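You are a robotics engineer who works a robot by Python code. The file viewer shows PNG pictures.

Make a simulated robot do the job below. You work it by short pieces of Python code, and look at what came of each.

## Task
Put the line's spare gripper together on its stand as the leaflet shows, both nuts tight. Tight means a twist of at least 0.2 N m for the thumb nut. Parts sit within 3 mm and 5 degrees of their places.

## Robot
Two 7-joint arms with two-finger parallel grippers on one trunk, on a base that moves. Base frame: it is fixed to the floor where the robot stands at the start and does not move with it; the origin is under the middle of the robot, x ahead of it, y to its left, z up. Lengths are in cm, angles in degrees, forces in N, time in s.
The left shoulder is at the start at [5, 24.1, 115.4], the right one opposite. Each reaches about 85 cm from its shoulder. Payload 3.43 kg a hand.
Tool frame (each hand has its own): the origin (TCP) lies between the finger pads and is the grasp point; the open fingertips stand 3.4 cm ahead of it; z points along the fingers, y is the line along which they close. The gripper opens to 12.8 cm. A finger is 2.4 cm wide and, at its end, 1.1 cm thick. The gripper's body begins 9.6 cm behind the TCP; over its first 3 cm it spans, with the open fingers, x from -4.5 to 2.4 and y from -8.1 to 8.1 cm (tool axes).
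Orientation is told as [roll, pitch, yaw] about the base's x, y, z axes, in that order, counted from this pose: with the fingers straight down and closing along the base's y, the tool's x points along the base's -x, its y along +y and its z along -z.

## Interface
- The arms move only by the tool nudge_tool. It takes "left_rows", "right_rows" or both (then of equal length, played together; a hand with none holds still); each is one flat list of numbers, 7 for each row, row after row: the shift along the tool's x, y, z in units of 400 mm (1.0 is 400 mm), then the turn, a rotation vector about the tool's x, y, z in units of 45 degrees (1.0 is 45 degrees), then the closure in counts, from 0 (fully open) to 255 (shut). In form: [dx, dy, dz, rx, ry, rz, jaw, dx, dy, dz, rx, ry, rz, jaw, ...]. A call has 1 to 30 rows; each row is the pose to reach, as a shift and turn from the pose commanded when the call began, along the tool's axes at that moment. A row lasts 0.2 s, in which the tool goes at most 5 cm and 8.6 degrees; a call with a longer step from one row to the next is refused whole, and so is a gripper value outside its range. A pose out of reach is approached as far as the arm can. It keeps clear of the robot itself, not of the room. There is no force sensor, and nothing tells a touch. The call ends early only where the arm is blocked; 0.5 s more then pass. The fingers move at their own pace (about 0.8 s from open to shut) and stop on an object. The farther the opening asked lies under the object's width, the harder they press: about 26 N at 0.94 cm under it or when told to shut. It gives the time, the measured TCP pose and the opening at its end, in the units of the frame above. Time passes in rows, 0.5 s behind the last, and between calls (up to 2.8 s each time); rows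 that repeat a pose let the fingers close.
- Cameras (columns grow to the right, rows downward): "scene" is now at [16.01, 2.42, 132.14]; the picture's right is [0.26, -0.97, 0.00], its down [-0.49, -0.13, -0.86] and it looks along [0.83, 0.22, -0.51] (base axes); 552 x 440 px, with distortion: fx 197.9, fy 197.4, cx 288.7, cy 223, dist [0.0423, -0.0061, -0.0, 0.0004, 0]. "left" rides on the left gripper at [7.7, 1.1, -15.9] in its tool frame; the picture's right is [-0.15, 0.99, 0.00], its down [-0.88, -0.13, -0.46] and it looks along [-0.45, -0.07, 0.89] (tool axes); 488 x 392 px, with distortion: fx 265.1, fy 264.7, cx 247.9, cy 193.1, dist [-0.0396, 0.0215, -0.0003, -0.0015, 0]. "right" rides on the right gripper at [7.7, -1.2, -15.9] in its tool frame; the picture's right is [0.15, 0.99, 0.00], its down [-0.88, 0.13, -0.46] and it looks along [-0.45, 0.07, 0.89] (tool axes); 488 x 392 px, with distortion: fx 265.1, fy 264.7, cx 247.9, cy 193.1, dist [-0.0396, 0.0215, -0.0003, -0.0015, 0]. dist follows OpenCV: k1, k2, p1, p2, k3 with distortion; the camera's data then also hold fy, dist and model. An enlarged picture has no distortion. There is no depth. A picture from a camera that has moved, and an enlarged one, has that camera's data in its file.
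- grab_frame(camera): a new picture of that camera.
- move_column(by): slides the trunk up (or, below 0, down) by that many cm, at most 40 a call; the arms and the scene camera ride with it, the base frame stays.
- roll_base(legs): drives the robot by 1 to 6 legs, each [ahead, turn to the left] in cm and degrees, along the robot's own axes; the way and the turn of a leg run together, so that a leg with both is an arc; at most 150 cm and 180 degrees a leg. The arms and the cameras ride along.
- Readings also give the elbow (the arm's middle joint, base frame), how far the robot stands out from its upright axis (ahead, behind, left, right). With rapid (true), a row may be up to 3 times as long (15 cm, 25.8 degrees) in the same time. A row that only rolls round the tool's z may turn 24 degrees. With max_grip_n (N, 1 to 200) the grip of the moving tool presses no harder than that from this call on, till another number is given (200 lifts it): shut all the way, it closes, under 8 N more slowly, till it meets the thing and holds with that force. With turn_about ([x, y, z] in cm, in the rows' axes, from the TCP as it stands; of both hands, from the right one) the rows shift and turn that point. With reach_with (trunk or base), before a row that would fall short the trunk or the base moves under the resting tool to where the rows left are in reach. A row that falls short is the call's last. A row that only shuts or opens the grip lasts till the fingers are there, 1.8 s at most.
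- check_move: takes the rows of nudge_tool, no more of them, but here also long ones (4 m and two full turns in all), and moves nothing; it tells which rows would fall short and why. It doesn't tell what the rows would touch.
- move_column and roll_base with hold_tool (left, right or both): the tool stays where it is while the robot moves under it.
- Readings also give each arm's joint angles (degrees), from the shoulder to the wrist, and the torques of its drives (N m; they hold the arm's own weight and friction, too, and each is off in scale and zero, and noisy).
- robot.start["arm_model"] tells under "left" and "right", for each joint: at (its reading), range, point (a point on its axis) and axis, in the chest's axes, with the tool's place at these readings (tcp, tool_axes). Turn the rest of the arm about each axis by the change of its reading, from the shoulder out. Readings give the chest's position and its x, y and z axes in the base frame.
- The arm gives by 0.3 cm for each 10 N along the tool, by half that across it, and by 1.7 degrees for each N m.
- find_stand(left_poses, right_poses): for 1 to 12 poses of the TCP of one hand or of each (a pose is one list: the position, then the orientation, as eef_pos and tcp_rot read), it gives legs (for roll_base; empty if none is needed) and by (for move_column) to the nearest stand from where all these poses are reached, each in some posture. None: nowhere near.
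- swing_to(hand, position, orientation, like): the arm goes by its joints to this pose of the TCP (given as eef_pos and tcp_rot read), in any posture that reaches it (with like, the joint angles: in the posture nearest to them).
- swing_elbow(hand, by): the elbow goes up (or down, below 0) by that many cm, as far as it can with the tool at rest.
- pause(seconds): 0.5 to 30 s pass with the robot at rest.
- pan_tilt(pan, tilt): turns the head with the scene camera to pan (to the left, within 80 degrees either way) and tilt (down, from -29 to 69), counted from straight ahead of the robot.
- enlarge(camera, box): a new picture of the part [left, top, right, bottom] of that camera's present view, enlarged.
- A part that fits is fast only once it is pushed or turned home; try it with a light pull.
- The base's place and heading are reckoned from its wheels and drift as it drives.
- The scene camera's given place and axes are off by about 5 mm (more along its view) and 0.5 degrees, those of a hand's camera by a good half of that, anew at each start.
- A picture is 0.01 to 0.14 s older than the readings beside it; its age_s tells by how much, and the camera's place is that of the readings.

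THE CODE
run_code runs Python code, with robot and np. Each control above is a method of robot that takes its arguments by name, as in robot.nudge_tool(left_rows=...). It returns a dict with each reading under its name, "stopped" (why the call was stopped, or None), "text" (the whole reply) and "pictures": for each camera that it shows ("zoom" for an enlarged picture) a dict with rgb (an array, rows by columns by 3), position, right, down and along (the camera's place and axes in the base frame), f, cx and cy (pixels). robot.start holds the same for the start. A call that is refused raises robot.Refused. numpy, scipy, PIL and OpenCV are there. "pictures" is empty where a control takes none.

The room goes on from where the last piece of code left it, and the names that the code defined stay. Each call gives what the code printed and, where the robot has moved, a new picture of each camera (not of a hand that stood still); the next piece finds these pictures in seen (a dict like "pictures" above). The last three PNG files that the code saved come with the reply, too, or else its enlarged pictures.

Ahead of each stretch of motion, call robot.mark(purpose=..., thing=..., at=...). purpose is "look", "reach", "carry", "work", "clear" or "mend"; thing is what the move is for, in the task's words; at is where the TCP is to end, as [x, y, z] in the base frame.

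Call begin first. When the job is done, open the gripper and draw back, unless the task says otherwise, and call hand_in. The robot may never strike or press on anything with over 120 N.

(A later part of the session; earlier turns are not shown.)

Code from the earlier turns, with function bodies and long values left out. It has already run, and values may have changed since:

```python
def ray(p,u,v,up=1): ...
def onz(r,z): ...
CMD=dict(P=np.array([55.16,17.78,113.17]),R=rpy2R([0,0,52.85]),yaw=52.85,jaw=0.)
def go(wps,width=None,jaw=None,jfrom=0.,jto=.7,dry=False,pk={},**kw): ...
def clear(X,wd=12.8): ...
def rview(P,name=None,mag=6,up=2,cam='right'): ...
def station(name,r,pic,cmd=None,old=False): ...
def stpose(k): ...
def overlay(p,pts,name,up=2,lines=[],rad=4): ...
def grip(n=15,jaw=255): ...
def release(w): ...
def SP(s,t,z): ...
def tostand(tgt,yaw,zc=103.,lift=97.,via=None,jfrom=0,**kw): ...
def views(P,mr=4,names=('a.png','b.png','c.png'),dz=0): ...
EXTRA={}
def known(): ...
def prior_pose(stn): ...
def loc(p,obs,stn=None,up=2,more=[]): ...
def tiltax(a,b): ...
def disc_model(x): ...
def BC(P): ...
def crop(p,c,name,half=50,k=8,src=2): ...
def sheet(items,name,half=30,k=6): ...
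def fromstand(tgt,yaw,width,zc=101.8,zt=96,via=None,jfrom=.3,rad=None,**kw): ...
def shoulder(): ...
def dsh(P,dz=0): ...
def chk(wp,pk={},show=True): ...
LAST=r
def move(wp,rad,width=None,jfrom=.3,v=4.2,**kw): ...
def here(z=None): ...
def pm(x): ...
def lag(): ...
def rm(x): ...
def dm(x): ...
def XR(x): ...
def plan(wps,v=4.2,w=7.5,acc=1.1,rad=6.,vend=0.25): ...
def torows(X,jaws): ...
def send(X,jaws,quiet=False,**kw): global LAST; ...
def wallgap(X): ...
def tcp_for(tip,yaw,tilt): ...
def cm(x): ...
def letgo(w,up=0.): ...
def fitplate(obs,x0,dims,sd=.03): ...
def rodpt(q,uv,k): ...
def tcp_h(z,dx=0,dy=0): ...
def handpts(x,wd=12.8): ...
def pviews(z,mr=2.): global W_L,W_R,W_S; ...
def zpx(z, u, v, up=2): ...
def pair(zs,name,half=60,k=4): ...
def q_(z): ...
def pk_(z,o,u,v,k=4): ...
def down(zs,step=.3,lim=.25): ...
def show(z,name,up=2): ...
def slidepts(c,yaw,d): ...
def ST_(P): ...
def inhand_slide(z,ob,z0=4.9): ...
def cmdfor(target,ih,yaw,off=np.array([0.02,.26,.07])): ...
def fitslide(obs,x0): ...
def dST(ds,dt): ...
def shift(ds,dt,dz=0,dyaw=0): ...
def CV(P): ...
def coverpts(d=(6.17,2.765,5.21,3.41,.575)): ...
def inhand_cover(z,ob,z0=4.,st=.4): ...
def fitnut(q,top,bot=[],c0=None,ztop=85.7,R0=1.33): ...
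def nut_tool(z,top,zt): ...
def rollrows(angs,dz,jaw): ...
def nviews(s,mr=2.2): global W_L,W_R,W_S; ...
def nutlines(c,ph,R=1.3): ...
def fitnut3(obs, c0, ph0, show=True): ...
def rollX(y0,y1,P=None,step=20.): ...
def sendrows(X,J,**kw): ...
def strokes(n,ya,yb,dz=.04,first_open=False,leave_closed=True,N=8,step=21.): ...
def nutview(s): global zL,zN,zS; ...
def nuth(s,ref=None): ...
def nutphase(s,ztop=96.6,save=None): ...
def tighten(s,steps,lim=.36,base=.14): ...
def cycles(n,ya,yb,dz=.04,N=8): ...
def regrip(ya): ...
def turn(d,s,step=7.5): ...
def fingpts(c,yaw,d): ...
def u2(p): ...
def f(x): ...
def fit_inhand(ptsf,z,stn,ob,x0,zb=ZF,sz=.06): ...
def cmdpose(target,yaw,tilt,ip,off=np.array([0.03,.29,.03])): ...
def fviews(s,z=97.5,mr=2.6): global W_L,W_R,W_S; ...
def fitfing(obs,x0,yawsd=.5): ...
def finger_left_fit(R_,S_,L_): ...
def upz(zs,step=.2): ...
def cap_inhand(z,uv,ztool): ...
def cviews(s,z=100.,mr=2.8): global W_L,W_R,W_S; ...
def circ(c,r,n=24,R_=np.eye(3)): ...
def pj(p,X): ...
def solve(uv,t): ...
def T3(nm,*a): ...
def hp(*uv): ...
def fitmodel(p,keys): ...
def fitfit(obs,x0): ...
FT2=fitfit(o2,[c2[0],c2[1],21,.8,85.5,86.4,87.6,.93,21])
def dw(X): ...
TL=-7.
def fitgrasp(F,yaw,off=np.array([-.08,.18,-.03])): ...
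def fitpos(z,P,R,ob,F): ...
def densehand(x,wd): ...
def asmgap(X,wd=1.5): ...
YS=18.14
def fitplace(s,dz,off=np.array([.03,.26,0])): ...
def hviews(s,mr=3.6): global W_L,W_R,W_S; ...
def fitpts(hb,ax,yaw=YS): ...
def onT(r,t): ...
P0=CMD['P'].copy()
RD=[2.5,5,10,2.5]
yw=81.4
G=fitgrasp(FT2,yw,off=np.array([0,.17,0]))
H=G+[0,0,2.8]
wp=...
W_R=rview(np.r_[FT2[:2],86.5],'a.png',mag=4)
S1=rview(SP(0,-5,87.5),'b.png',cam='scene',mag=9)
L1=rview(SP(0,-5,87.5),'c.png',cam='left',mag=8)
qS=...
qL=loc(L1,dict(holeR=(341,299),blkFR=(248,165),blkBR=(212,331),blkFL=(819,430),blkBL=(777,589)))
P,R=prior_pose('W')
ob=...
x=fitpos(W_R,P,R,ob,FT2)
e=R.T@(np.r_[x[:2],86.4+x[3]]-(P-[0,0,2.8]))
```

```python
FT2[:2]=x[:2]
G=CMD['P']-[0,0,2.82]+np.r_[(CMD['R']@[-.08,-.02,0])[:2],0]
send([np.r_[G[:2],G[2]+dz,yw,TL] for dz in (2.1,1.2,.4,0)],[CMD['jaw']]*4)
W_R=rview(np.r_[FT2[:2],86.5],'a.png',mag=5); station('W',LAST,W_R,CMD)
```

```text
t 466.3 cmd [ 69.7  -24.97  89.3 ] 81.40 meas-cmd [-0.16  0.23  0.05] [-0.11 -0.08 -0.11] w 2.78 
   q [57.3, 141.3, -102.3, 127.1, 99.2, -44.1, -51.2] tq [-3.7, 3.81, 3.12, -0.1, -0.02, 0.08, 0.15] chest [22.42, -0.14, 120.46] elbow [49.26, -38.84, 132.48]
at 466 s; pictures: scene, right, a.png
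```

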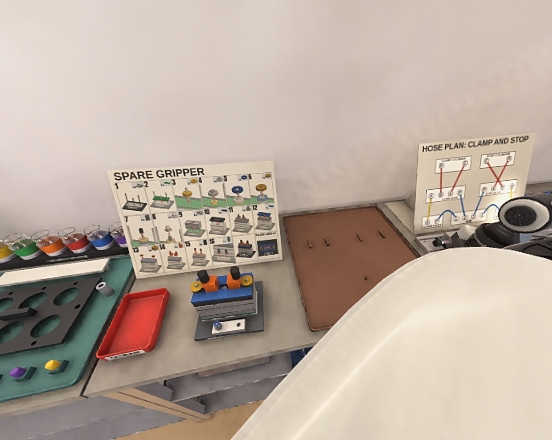

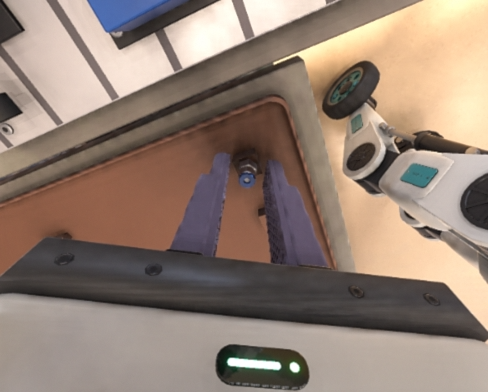

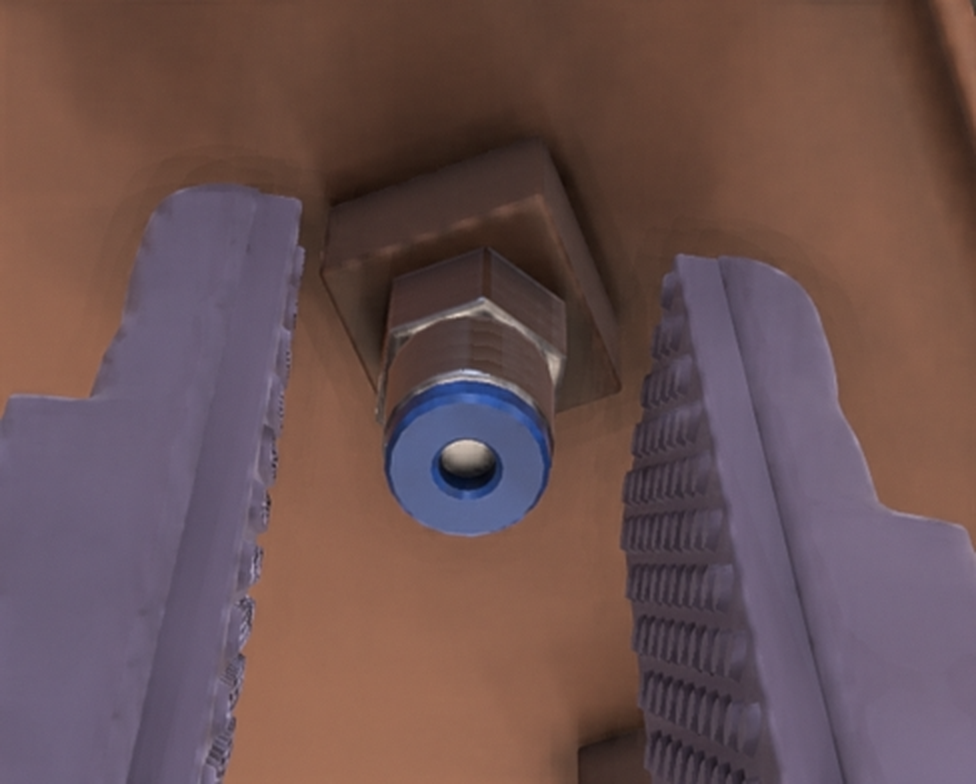

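```python
P,R=prior_pose('W')
ob=dict(top=(467,469),t4=(483,298),t3=(565,356),t5=(387,333),b4=(487,247),b3=(565,303),b5=(395,279),H2=(541,194),H3=(321,272),H1=(620,389),F2=(541,140),F3=(330,207))
x=fitpos(W_R,P,R,ob,FT2)
IFn=R.T@(np.r_[x[:2],85.56+x[3]]-P); print('hex bottom in tool',IFn)
if abs(IFn[1])<.12:
    grip(200)
    W_R2=rview(np.r_[FT2[:2],86.5],'a.png',mag=5)
    IF0=np.array([IFn[0],0,IFn[2]+.03])
    T=fitplace(-2.2,1.45,off=np.array([.04,.22,.08])); P0=CMD['P'].copy(); print(T, asmgap(np.r_[fitplace(-2.2,-.3),YS,TL]))
    wp=[(P0+[0,0,4.2],yw,TL),(np.array([73,3,100.]),50,TL),(SP(-7.5,-7,102.6),21,TL),(T+dST(0,-.7)+[0,0,3.7],YS,TL),(T,YS,TL)]
    RD=[2,10,4,2.5]
    X,j=go(wp,dry=True,pk=dict(rad=RD,v=4.2)); print(np.c_[np.round(X,1),np.round(dw(X),1),np.round(asmgap(X),1)]); print(clear(X,6),wallgap(X))
    print(robot.check_move(right_rows=torows(X,j))['text'])
```

```text
[ 69.63 -24.43  21.42   0.02] [-0. -0.  2.  2. -1.  1.  3. -1. -0. -1. -2. -2.  1. -1. -1.  2. -0. -0.  0.  2. -1. -4. -0.  2.  0.]
hex bottom in tool [0.16 0.02 3.75]
t 467.1 cmd [ 69.7  -24.97  89.3 ] 81.40 meas-cmd [-0.17  0.23  0.04] [-0.11 -0.08 -0.11] w 1.46 
   q [57.3, 141.3, -102.4, 127.1, 99.2, -44.1, -51.1] tq [-3.54, 3.89, 3.48, -0.2, 0.06, 0.08, 0.12] chest [22.42, -0.14, 120.46] elbow [49.48, -38.62, 132.7]
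[50.51 22.29 91.85] [0.95]
[[ 69.7 -25.   90.1  81.4  -7.   31.1  40.7]
 [ 69.7 -25.   91.9  81.4  -7.   30.7  40.9]
 [ 69.9 -23.1  93.9  79.3  -7.   29.4  39.2]
 [ 70.4 -19.3  94.8  75.1  -7.   27.7  35.4]
 [ 70.8 -15.3  95.7  70.6  -7.   26.4  31.6]
 [ 71.3 -11.3  96.7  66.1  -7.   25.7  28.1]
 [ 71.8  -7.3  97.6  61.6  -7.   25.7  24.8]
 [ 72.1  -3.3  98.5  57.   -7.   26.3  22. ]
 [ 71.5   0.7  99.4  51.9  -7.   26.6  19.3]
 [ 69.6   4.3 100.2  46.6  -7.   26.3  16.3]
 [ 66.5   7.  100.7  41.6  -7.   25.3  13. ]
 [ 63.    9.2 101.2  37.1  -7.   24.4   9.7]
 [ 59.5  11.4 101.6  32.5  -7.   24.2   6.9]
 [ 56.   13.6 102.   28.   -7.   24.8   4.1]
 [ 52.6  15.9 102.3  23.4  -7.   26.2   3.4]
 [ 50.5  18.6 100.3  20.1  -7.   28.5   2.8]
 [ 50.   20.9  97.1  18.8  -7.   30.8   1.8]
 [ 50.1  22.   94.4  18.2  -7.   32.2   1.4]
 [ 50.4  22.2  92.6  18.1  -7.   32.7   1.1]
 [ 50.5  22.3  91.8  18.1  -7.   32.9   0.9]]
16.2 24.4
every row is in reach
at 467 s; pictures: scene, right, a.png
```

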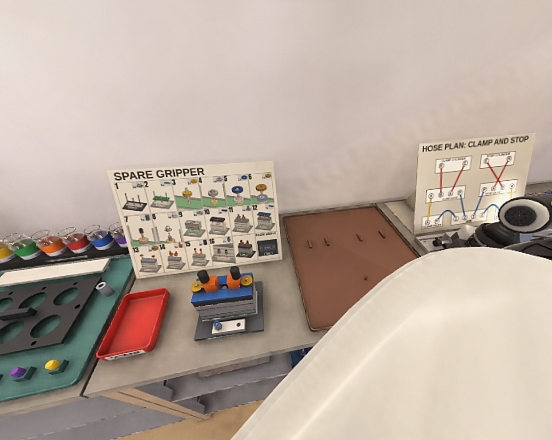

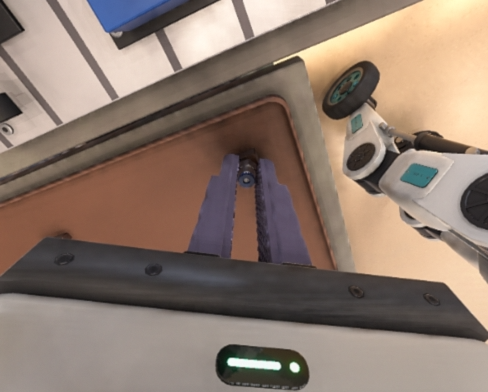

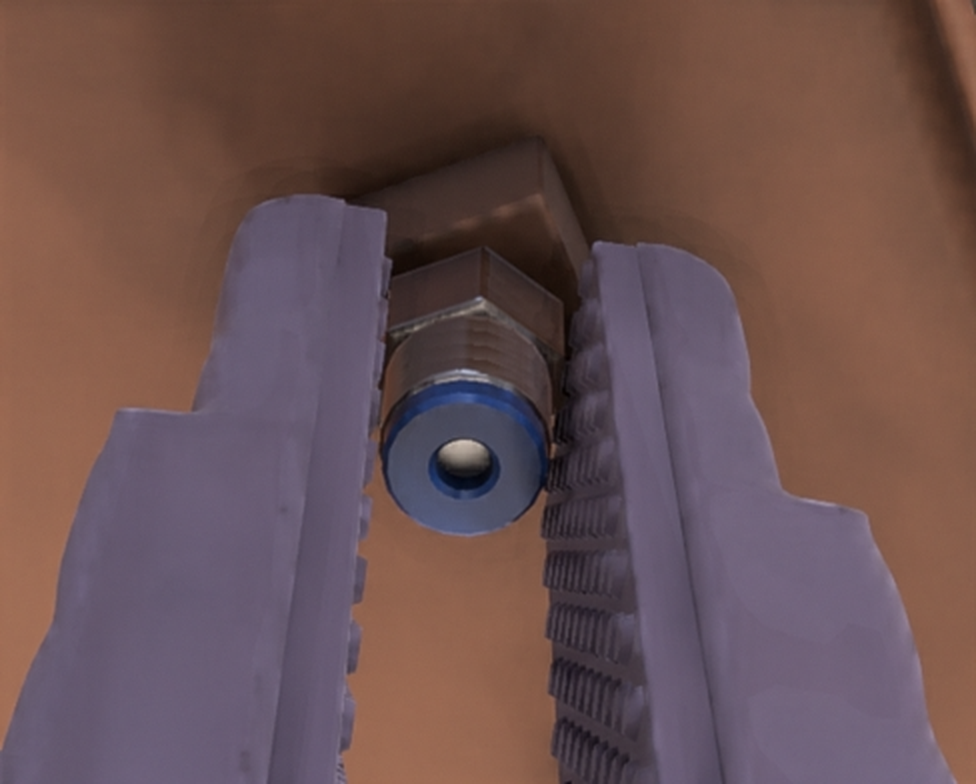

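```python
robot.mark(purpose='carry',thing='second blue-topped fitting',at=T.tolist())
move(wp,RD)
W_R=rview(SP(-.8,-5.1,87.5),'a.png',mag=3.4); station('W',LAST,W_R,CMD)
Z=rview(SP(-2.2,-5.1,88.3),'b.png',mag=8)
L1=rview(SP(-1,-4,93),'c.png',cam='left',mag=3.5)
```

```text
rows 20 leaflet 16.2 dmin 26.7 dmax 34.1 every row is in reach
t 471.6 cmd [50.51 22.29 91.85] 18.14 meas-cmd [ 0.07  0.32 -0.04] [0.09 0.03 0.27] w 1.46 
   q [81.7, 28.6, -92.1, 122.6, 75.1, -93.2, 128.7] tq [10.98, 0.45, 4.83, 0.8, -0.16, -0.04, 0.04] chest [22.39, -0.02, 120.33] elbow [72.07, 3.69, 116.14]
at 472 s; pictures: scene, right, a.png, b.png, c.png
```

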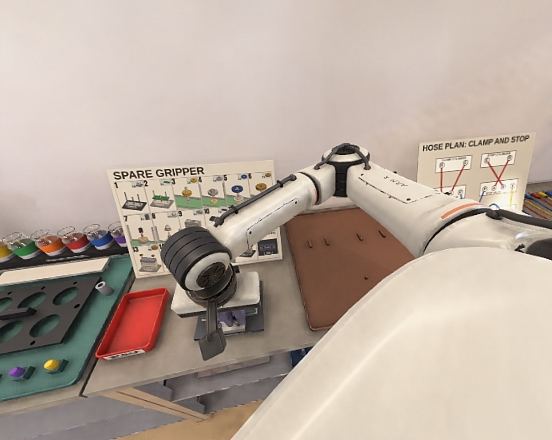

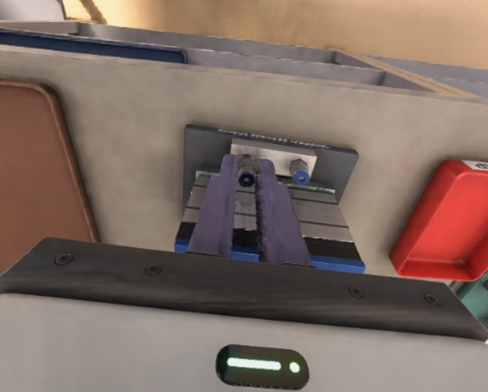

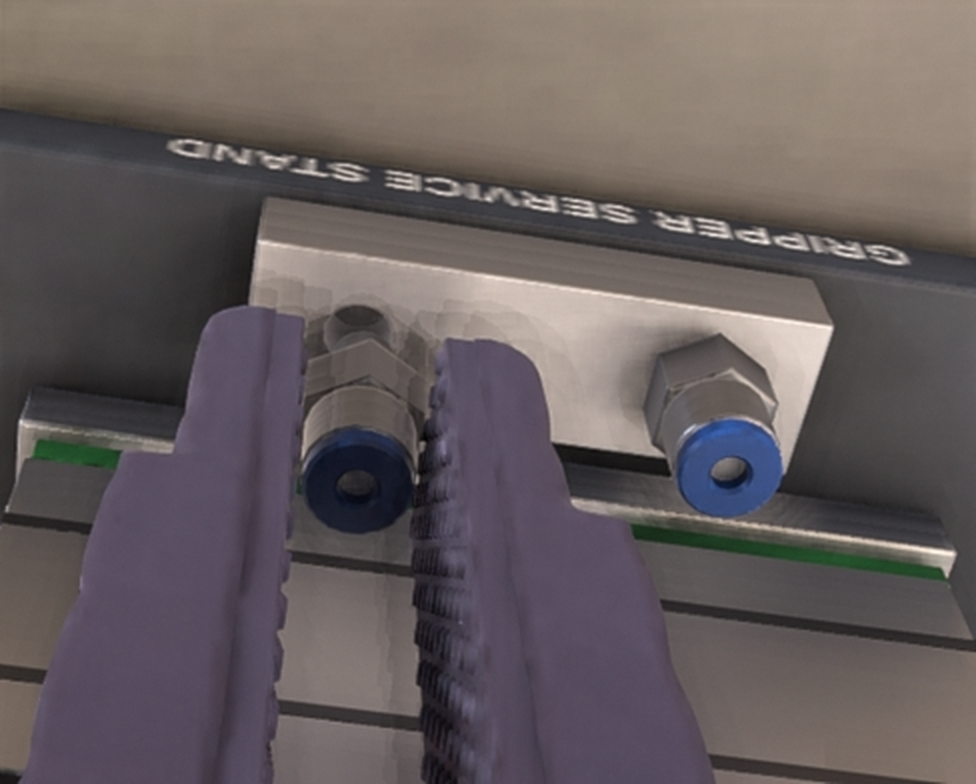

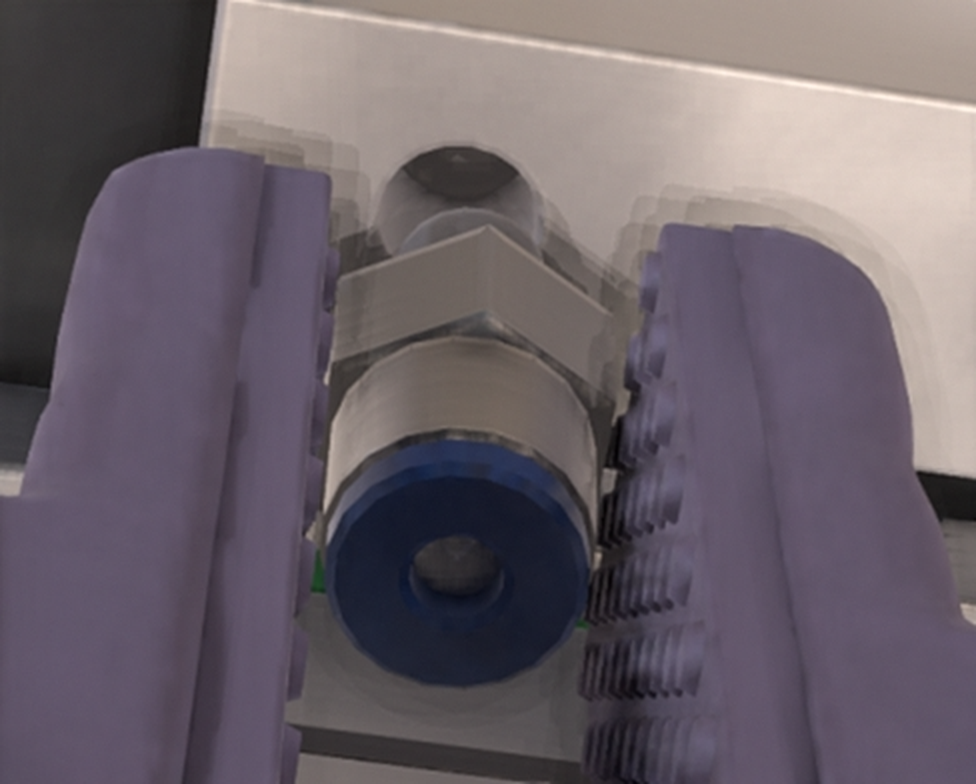

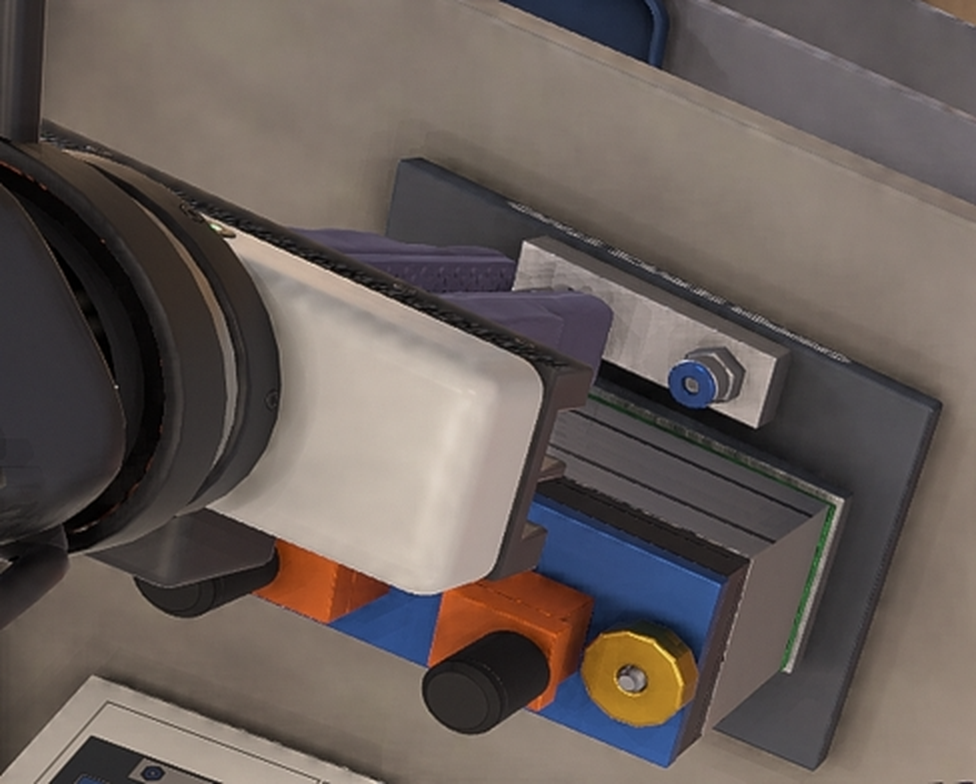

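```python
EXTRA['fitL']=SP(2.24,-5.1,88.82)
qR=loc(W_R,dict(blkFR=(258,239),blkFL=(833,326),plFL=(956,553),plFR=(19,421),fitL=(728,472)),'W')
P,R=stpose('W'); hb=P+R@IF0; ax=R@XR([0,0,0,YS,TL]).T@[0,0,1.]; print('hexb',ST_(hb),'stem end',ST_(hb-ax*1.0))
qZ=qR['mk'](Z)
overlay(qZ,np.vstack([fitpts(hb,ax),circ(SP(-2.2,-5.11,86.71),.45,24)]),'b.png',rad=2)
```

```text
right loc [ 0.04  0.05  0.1  -0.03 -0.01  0.02] res [-0.4  0.4 -0.1 -0.  -0.1 -0.1 -0.1 -0.1  0.9  0. ]
W true [50.63 22.65 91.83] true-cmd [ 0.13  0.36 -0.01] [ 0.05 -0.01  0.18]
hexb [-2.09 -4.98 88.07] stem end [-2.09 -4.98 87.07]
at 472 s; pictures: b.png
```

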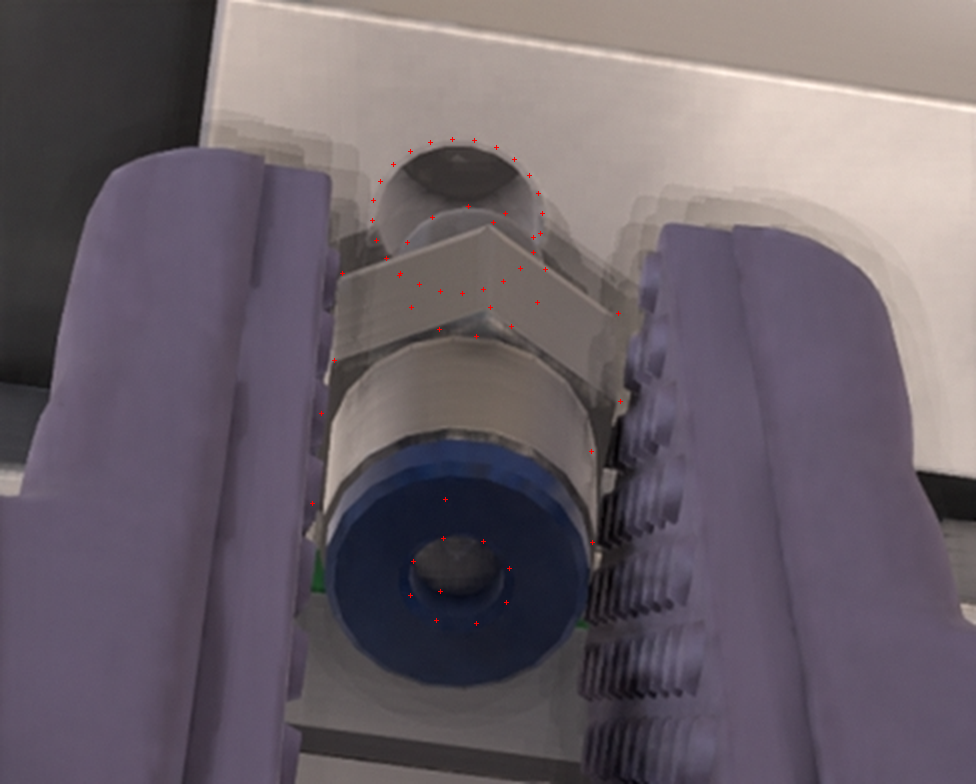

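```python
shift(-0.07,-0.08,-0.25); print(np.array(LAST['right_eef_pos'])-CMD['P'])
W_R=rview(SP(-.8,-5.1,87.5),'a.png',mag=3.4); station('W',LAST,W_R,CMD)
Z=rview(SP(-2.2,-5.1,88.3),'b.png',mag=8)
```

```text
[-0.01  0.31  0.03]
at 472 s; pictures: scene, a.png, b.png
```

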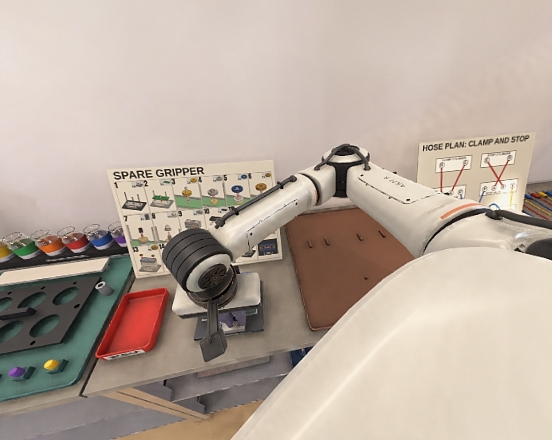

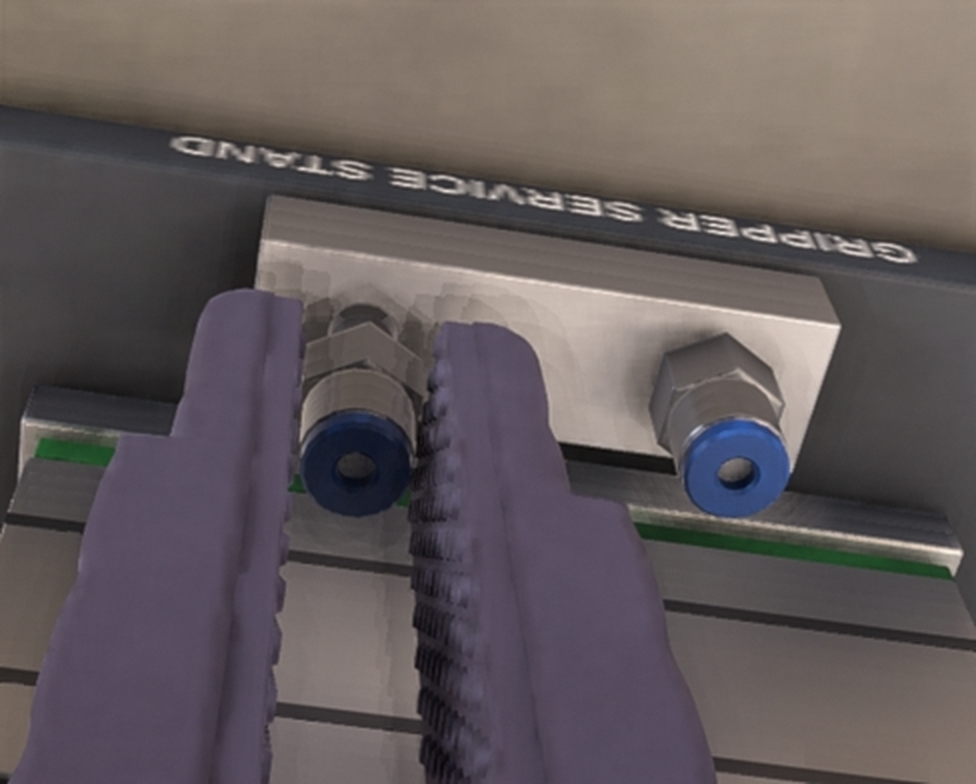

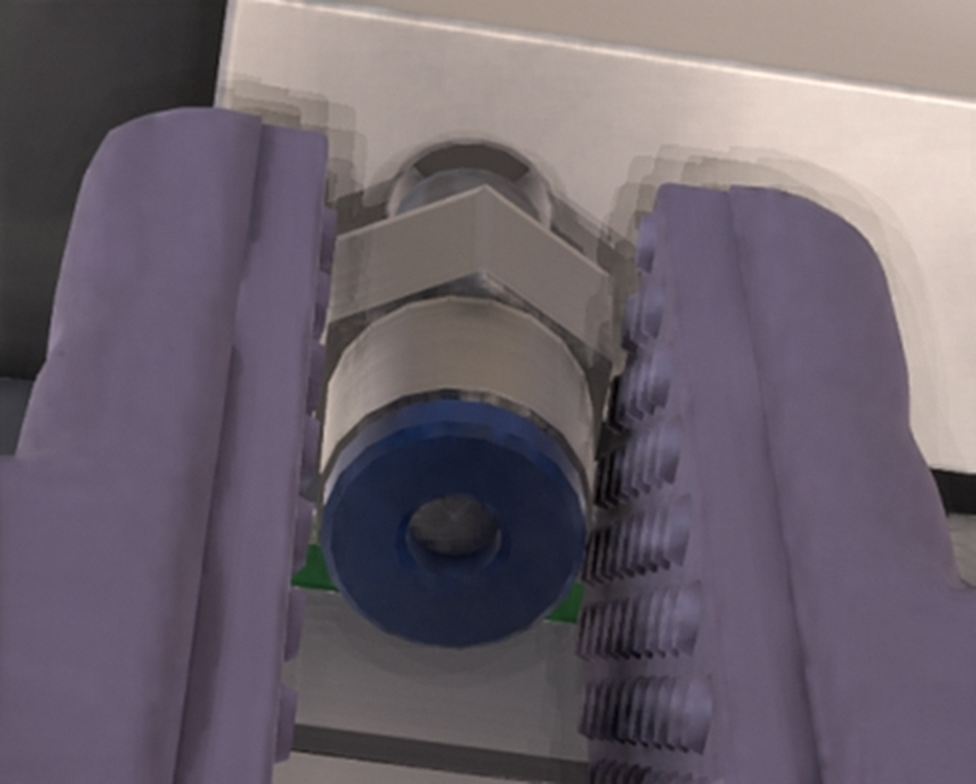

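```python
qR=loc(W_R,dict(blkFR=(261,238),blkFL=(840,325),plFL=(963,553),plFR=(21,420),fitL=(736,472)),'W')
P,R=stpose('W'); hb=P+R@IF0; ax=R@XR([0,0,0,YS,TL]).T@[0,0,1.]; e=ST_(hb-ax*1.0); print('stem end',e)
if np.hypot(e[0]+2.2,e[1]+5.11)<.08:
    ok=down([91.1],step=.2,lim=.3); print(ok,LAST['right_eef_pos'])
    if ok:
        robot.mark(purpose='work',thing='press the second fitting home',at=[50.45,22.2,90.4])
        ok=down([90.4],step=.18,lim=.65); print(ok,LAST['right_eef_pos'])
        if ok: ok=down([89.85],step=.18,lim=.85); print(ok,LAST['right_eef_pos'])
    W_R=rview(SP(-.8,-5.1,87.5),'a.png',mag=3.4); station('W',LAST,W_R,CMD)
    Z=rview(SP(-2.2,-5.1,87.5),'b.png',mag=6)
```

```text
right loc [ 0.13  0.04 -0.   -0.03  0.01 -0.01] res [-0.   0.3 -0.1  0.1 -0.1 -0.5  0.  -0.4  0.2  0.5]
W true [50.57 22.54 91.61] true-cmd [0.12 0.34 0.02] [-0.04  0.01  0.17]
stem end [-2.19 -5.08 86.85]
z 91.1 lag 0.23 xy [-0.03  0.32] [10.33, 0.08, 3.86, 0.75]
True [50.42, 22.52, 91.33]
z 90.4 lag 0.50 xy [-0.08  0.2 ] [7.22, -0.05, 1.44, 0.36]
True [50.37, 22.4, 90.9]
z 89.85 lag 0.68 xy [-0.1  0.2] [5.75, 0.36, 0.42, 0.32]
True [50.35, 22.4, 90.53]
at 475 s; pictures: scene, right, a.png, b.png
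```

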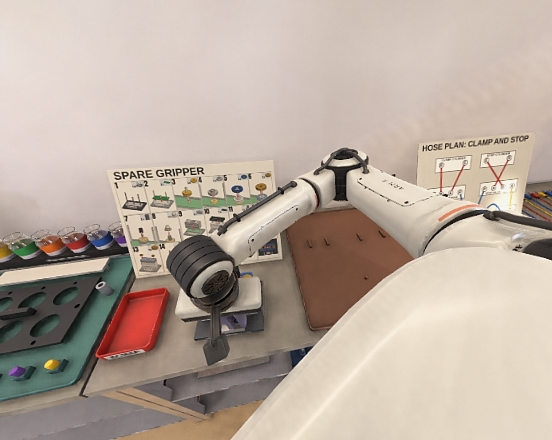

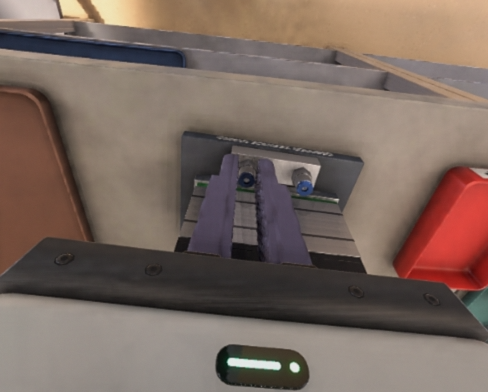

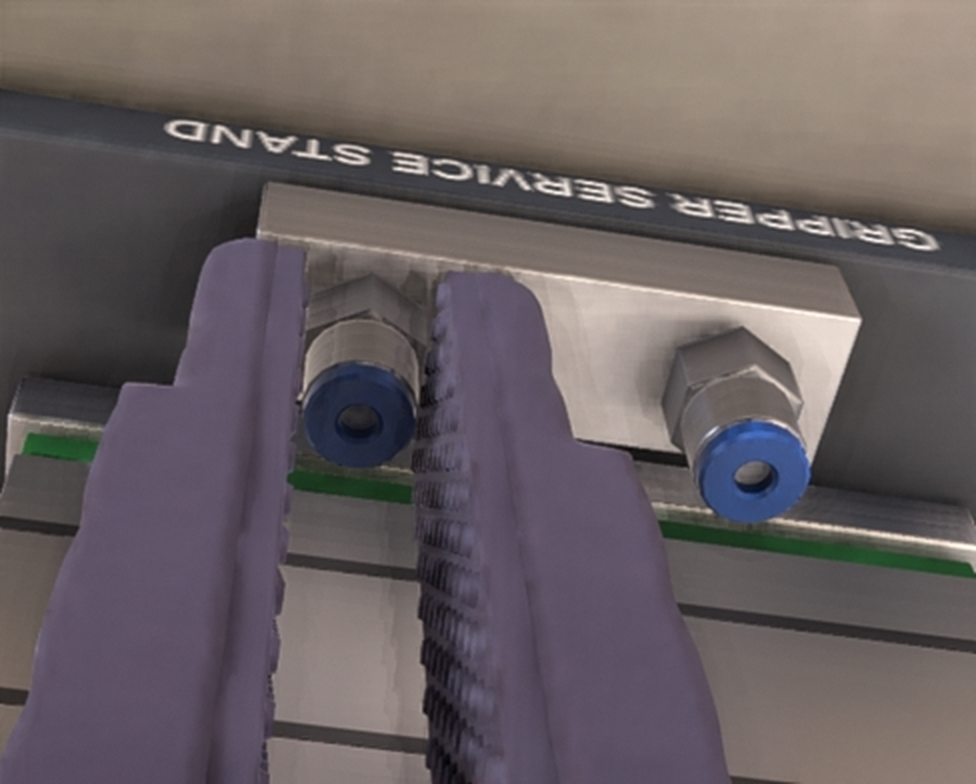

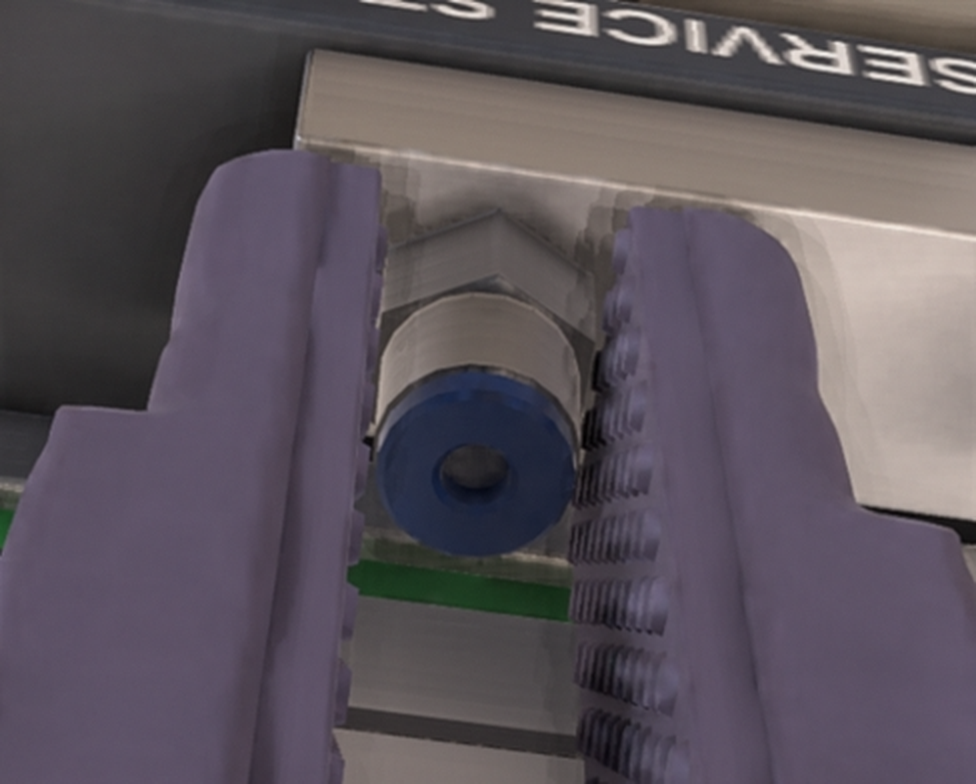

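```python
ok=down([89.62],step=.12,lim=1.0); print(LAST['right_eef_pos'])
Z1=rview(SP(-2.2,-5.1,87.5),'a.png',mag=6)
zc=LAST['right_eef_pos'][2]
robot.mark(purpose='work',thing='light pull on the second fitting',at=[50.45,22.2,zc+.15])
upz([round(zc+.15,2)],step=.3); print(LAST['right_eef_pos'])
Z2=rview(SP(-2.2,-5.1,87.5),'b.png',mag=6)
```

```text
z 89.62 lag 0.76 xy [-0.07  0.19] [6.33, -0.02, 0.92, 0.17]
[50.38, 22.39, 90.38]
z 90.53 lag -0.15 [11.86, 0.79, 5.3, 1.47]
[50.39, 22.39, 90.38]
at 476 s; pictures: scene, a.png, b.png
```

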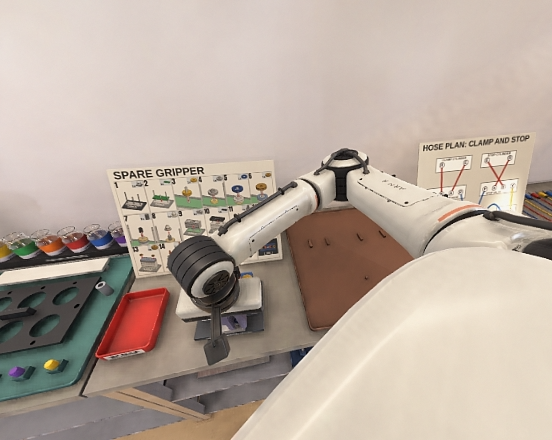

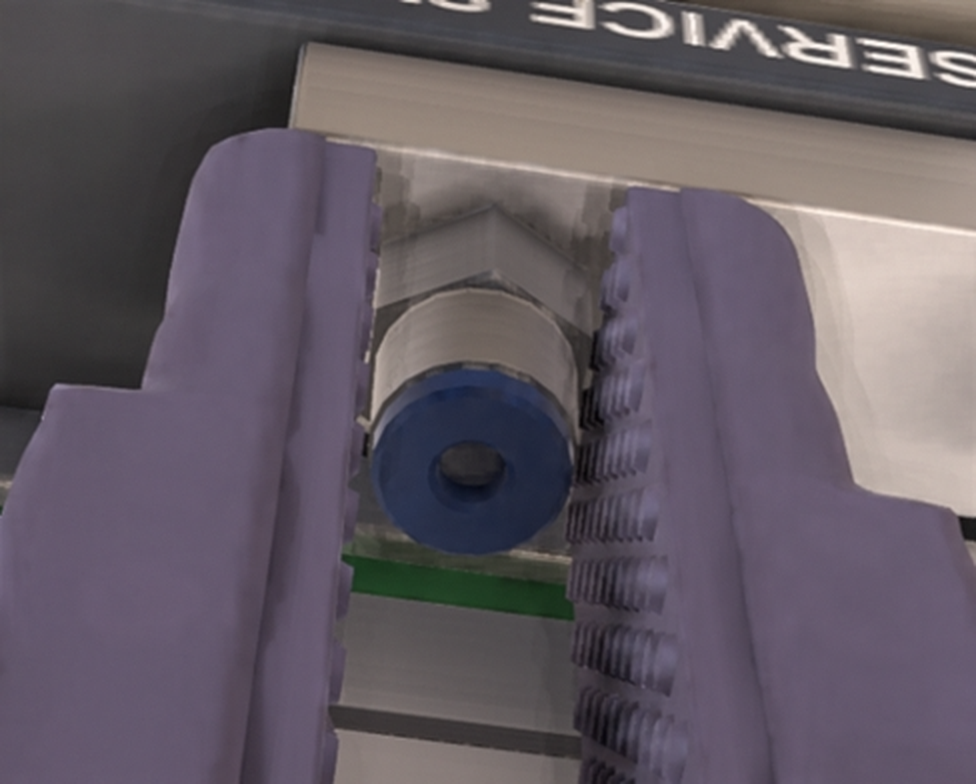

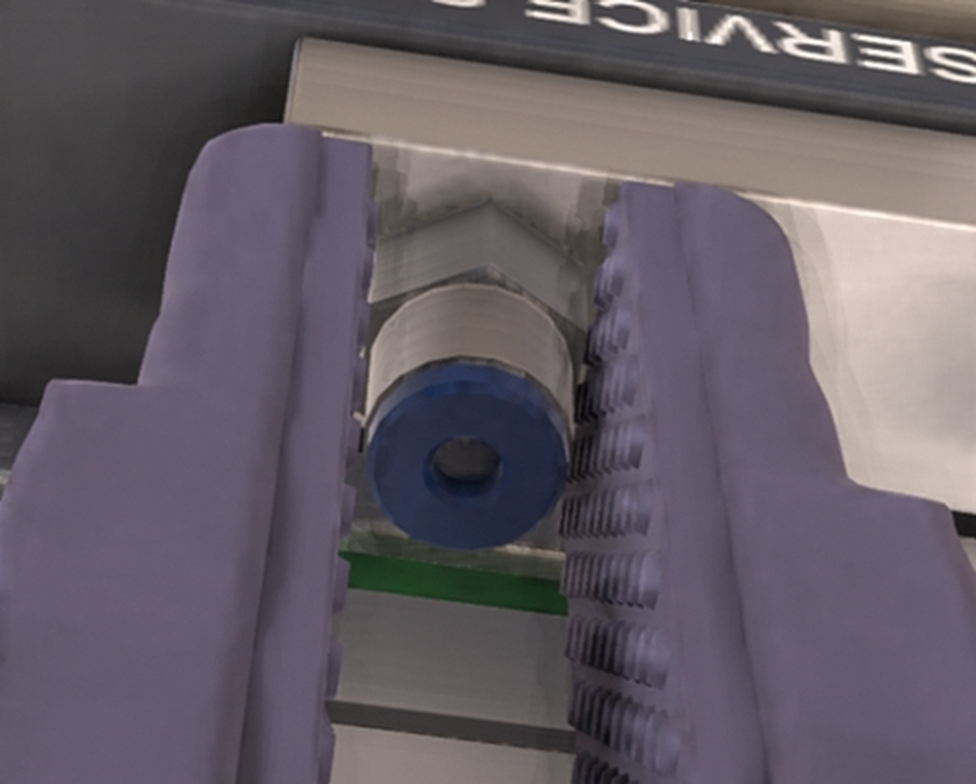

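```python
E=np.array([66.,10.,110.])
robot.mark(purpose='clear',thing='second fitting and the finished gripper',at=E.tolist())
send([np.r_[CMD['P']-[0,0,.1],YS,TL]],[CMD['jaw']],quiet=True); letgo(2.8)
P0=CMD['P'].copy()
wp=[(P0+dST(0,-.9)+[0,0,5.5],YS,TL),(SP(-6,-6.8,107),YS,-4),(E,YS,0)]
RD=[2.5,4]
X,j=go(wp,dry=True,width=12.8,jfrom=.68,pk=dict(rad=RD,v=4.2))
gap=[asmgap(x,2.8 if jj>100 else 12.8)[0] for x,jj in zip(X,j)]
print(np.c_[np.round(X,1),np.round(dw(X),1),np.round(gap,1),j])
assert min(gap[3:])>1.5 and dw(X).min()>23.5
move(wp,RD,width=12.8,jfrom=.68)
S1=rview(SP(0,-2,93),'a.png',cam='scene',mag=4.6); L1=rview(SP(0,-2,93),'b.png',cam='left',mag=3.4)
```

```text
[[ 50.3   22.2   91.2   18.1   -7.    32.9    1.1  199.35]
 [ 50.1   22.1   92.9   18.1   -7.    32.5    1.4  199.35]
 [ 49.7   21.8   95.7   18.1   -6.9   31.8    1.8  199.35]
 [ 49.8   20.9   99.3   18.1   -6.1   30.9    2.2  199.35]
 [ 50.1   19.7  103.1   18.1   -5.    30.2    4.1  199.35]
 [ 51.4   18.1  106.5   18.1   -3.9   29.8    4.   199.35]
 [ 54.7   16.2  107.8   18.1   -2.9   29.4    4.5  199.35]
 [ 58.2   14.3  108.5   18.1   -2.    29.5    7.   199.35]
 [ 61.4   12.5  109.1   18.1   -1.2   30.1    5.7    0.6 ]
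 [ 63.8   11.2  109.6   18.1   -0.6   30.9    7.5    0.6 ]
 [ 65.4   10.4  109.9   18.1   -0.2   31.5    8.9    0.6 ]
 [ 66.    10.   110.    18.1    0.    31.8    9.6    0.6 ]]
rows 12 leaflet 18.7 dmin 30.0 dmax 34.1 every row is in reach
t 480.7 cmd [ 66.  10. 110.] 18.14 meas-cmd [0.03 0.15 0.06] [ 0.    0.   -0.14] w 12.71 
   q [100.4, 67.2, -74.3, 123.2, 107.9, -108.6, 94.4] tq [8.01, -0.68, 4.64, -1.1, -0.04, 0.07, 0.07] chest [22.33, 0.0, 120.51] elbow [75.28, -16.69, 123.5]
at 481 s; pictures: scene, right, a.png, b.png
```

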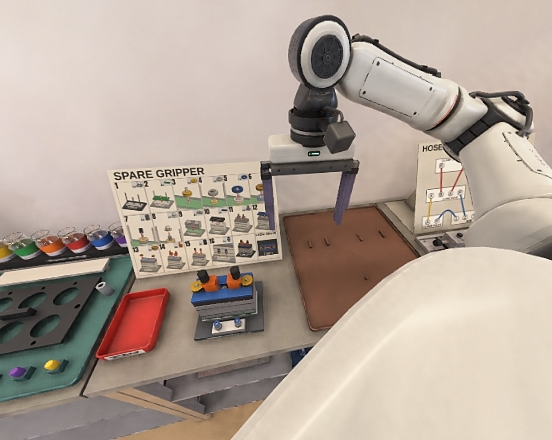

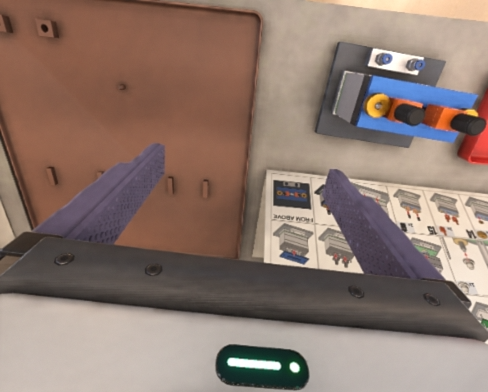

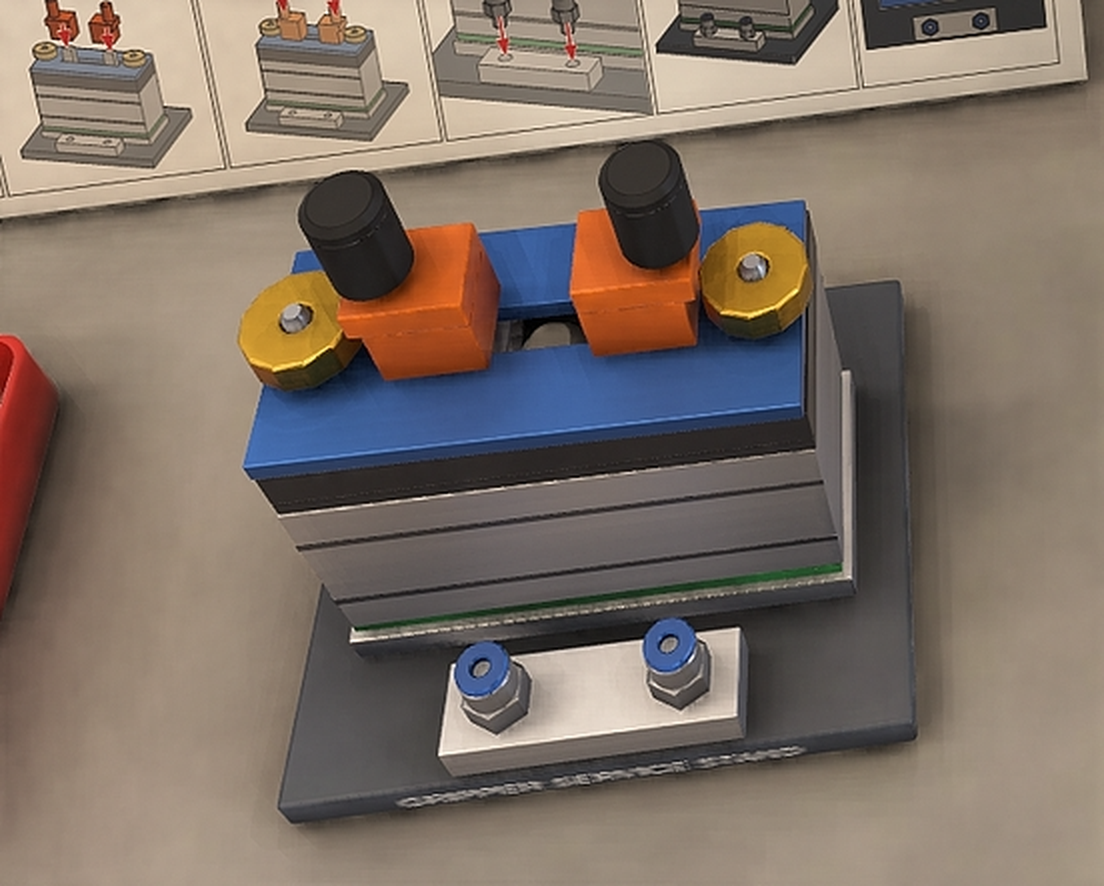

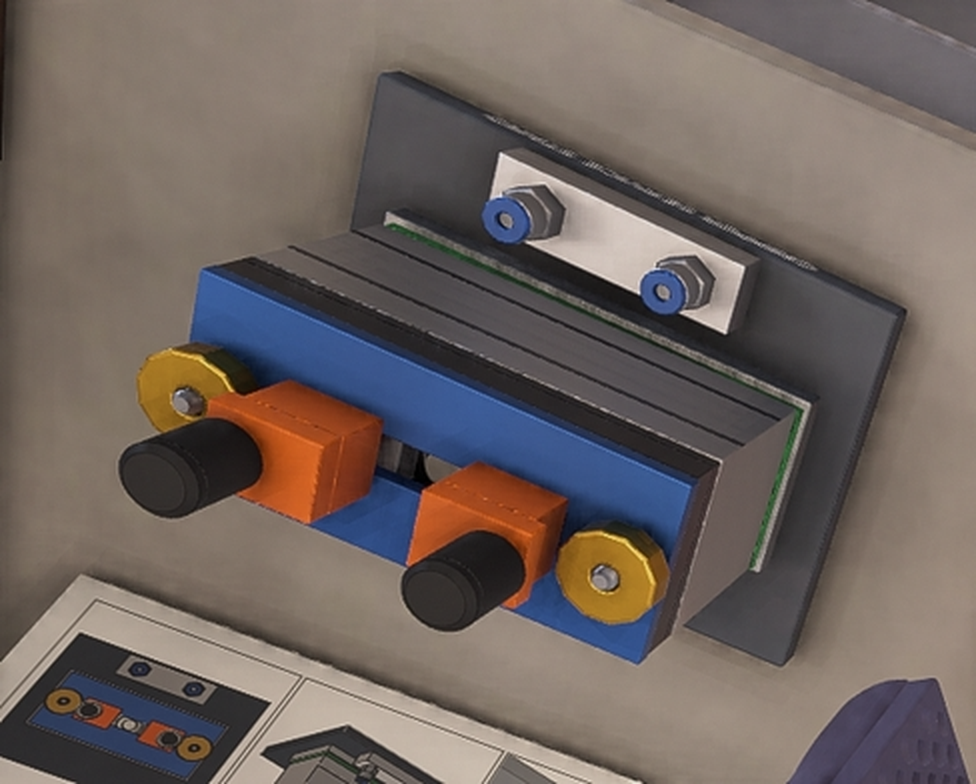

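```python
qS=loc(S1,dict(cFL=(244,468),cFR=(803,404),cBR=(805,201),rodL=(291,310),rodR=(752,260),blkFL=(439,755),blkFR=(741,715),blkBR=(741,629),plFR=(853,578),plFL=(350,640)))
qL=loc(L1,dict(cFR=(203,269),cFL=(696,483),cBL=(639,663),rodR=(183,402),rodL=(602,578),blkFR=(501,153),blkFL=(744,265),blkBL=(727,333),plFL=(809,405),plFR=(386,213)))
T3('capL',(qS,(341,201)),(qL,(436,597)))
T3('capR',(qS,(639,168)),(qL,(153,480)))
T3('fitL',(qS,(481,668)),(qL,(661,293)))
T3('fitR',(qS,(668,644)),(qL,(504,220)))
T3('L in top front',(qS,(461,310)),(qL,(424,490)))
T3('R in top front',(qS,(571,292)),(qL,(325,441)))
S2=rview(SP(0,-5,87.5),'a.png',cam='scene',mag=9); L2=rview(SP(0,-5,87.5),'b.png',cam='left',mag=8); R2=rview(SP(0,-1,94),'c.png',mag=2.8)
```

```text
scene loc [-0.06  0.01  0.06  0.05 -0.05  0.03] res [-0.1 -0.4 -0.5  0.3  0.4 -0.5  0.5  0.7  0.1  0.2 -0.   0.  -1.4  0.2  0.2 -1.1  0.3 -0.3 -0.   0.6]
left loc [-0.02  0.19 -0.08 -0.01  0.08  0.04] res [-0.3 -0.6 -2.3  0.5  0.4 -0.4  0.1  0.8 -0.3  0.8 -0.4 -0.2  0.6  0.5 -0.5  0.   1.1 -0.8  0.8 -0.4]
capL [  3.01   0.08 100.85] [0.032, 0.032]
capR [ -3.36  -0.   100.99] [0.017, 0.017]
fitL [ 2.23 -5.09 88.82] [0.037, 0.037]
fitR [-2.2  -5.14 88.9 ] [0.024, 0.024]
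L in top front [ 1.04 -0.99 97.91] [0.086, 0.086]
R in top front [-1.38 -1.08 98.01] [0.052, 0.052]
at 481 s; pictures: a.png, b.png, c.png
```

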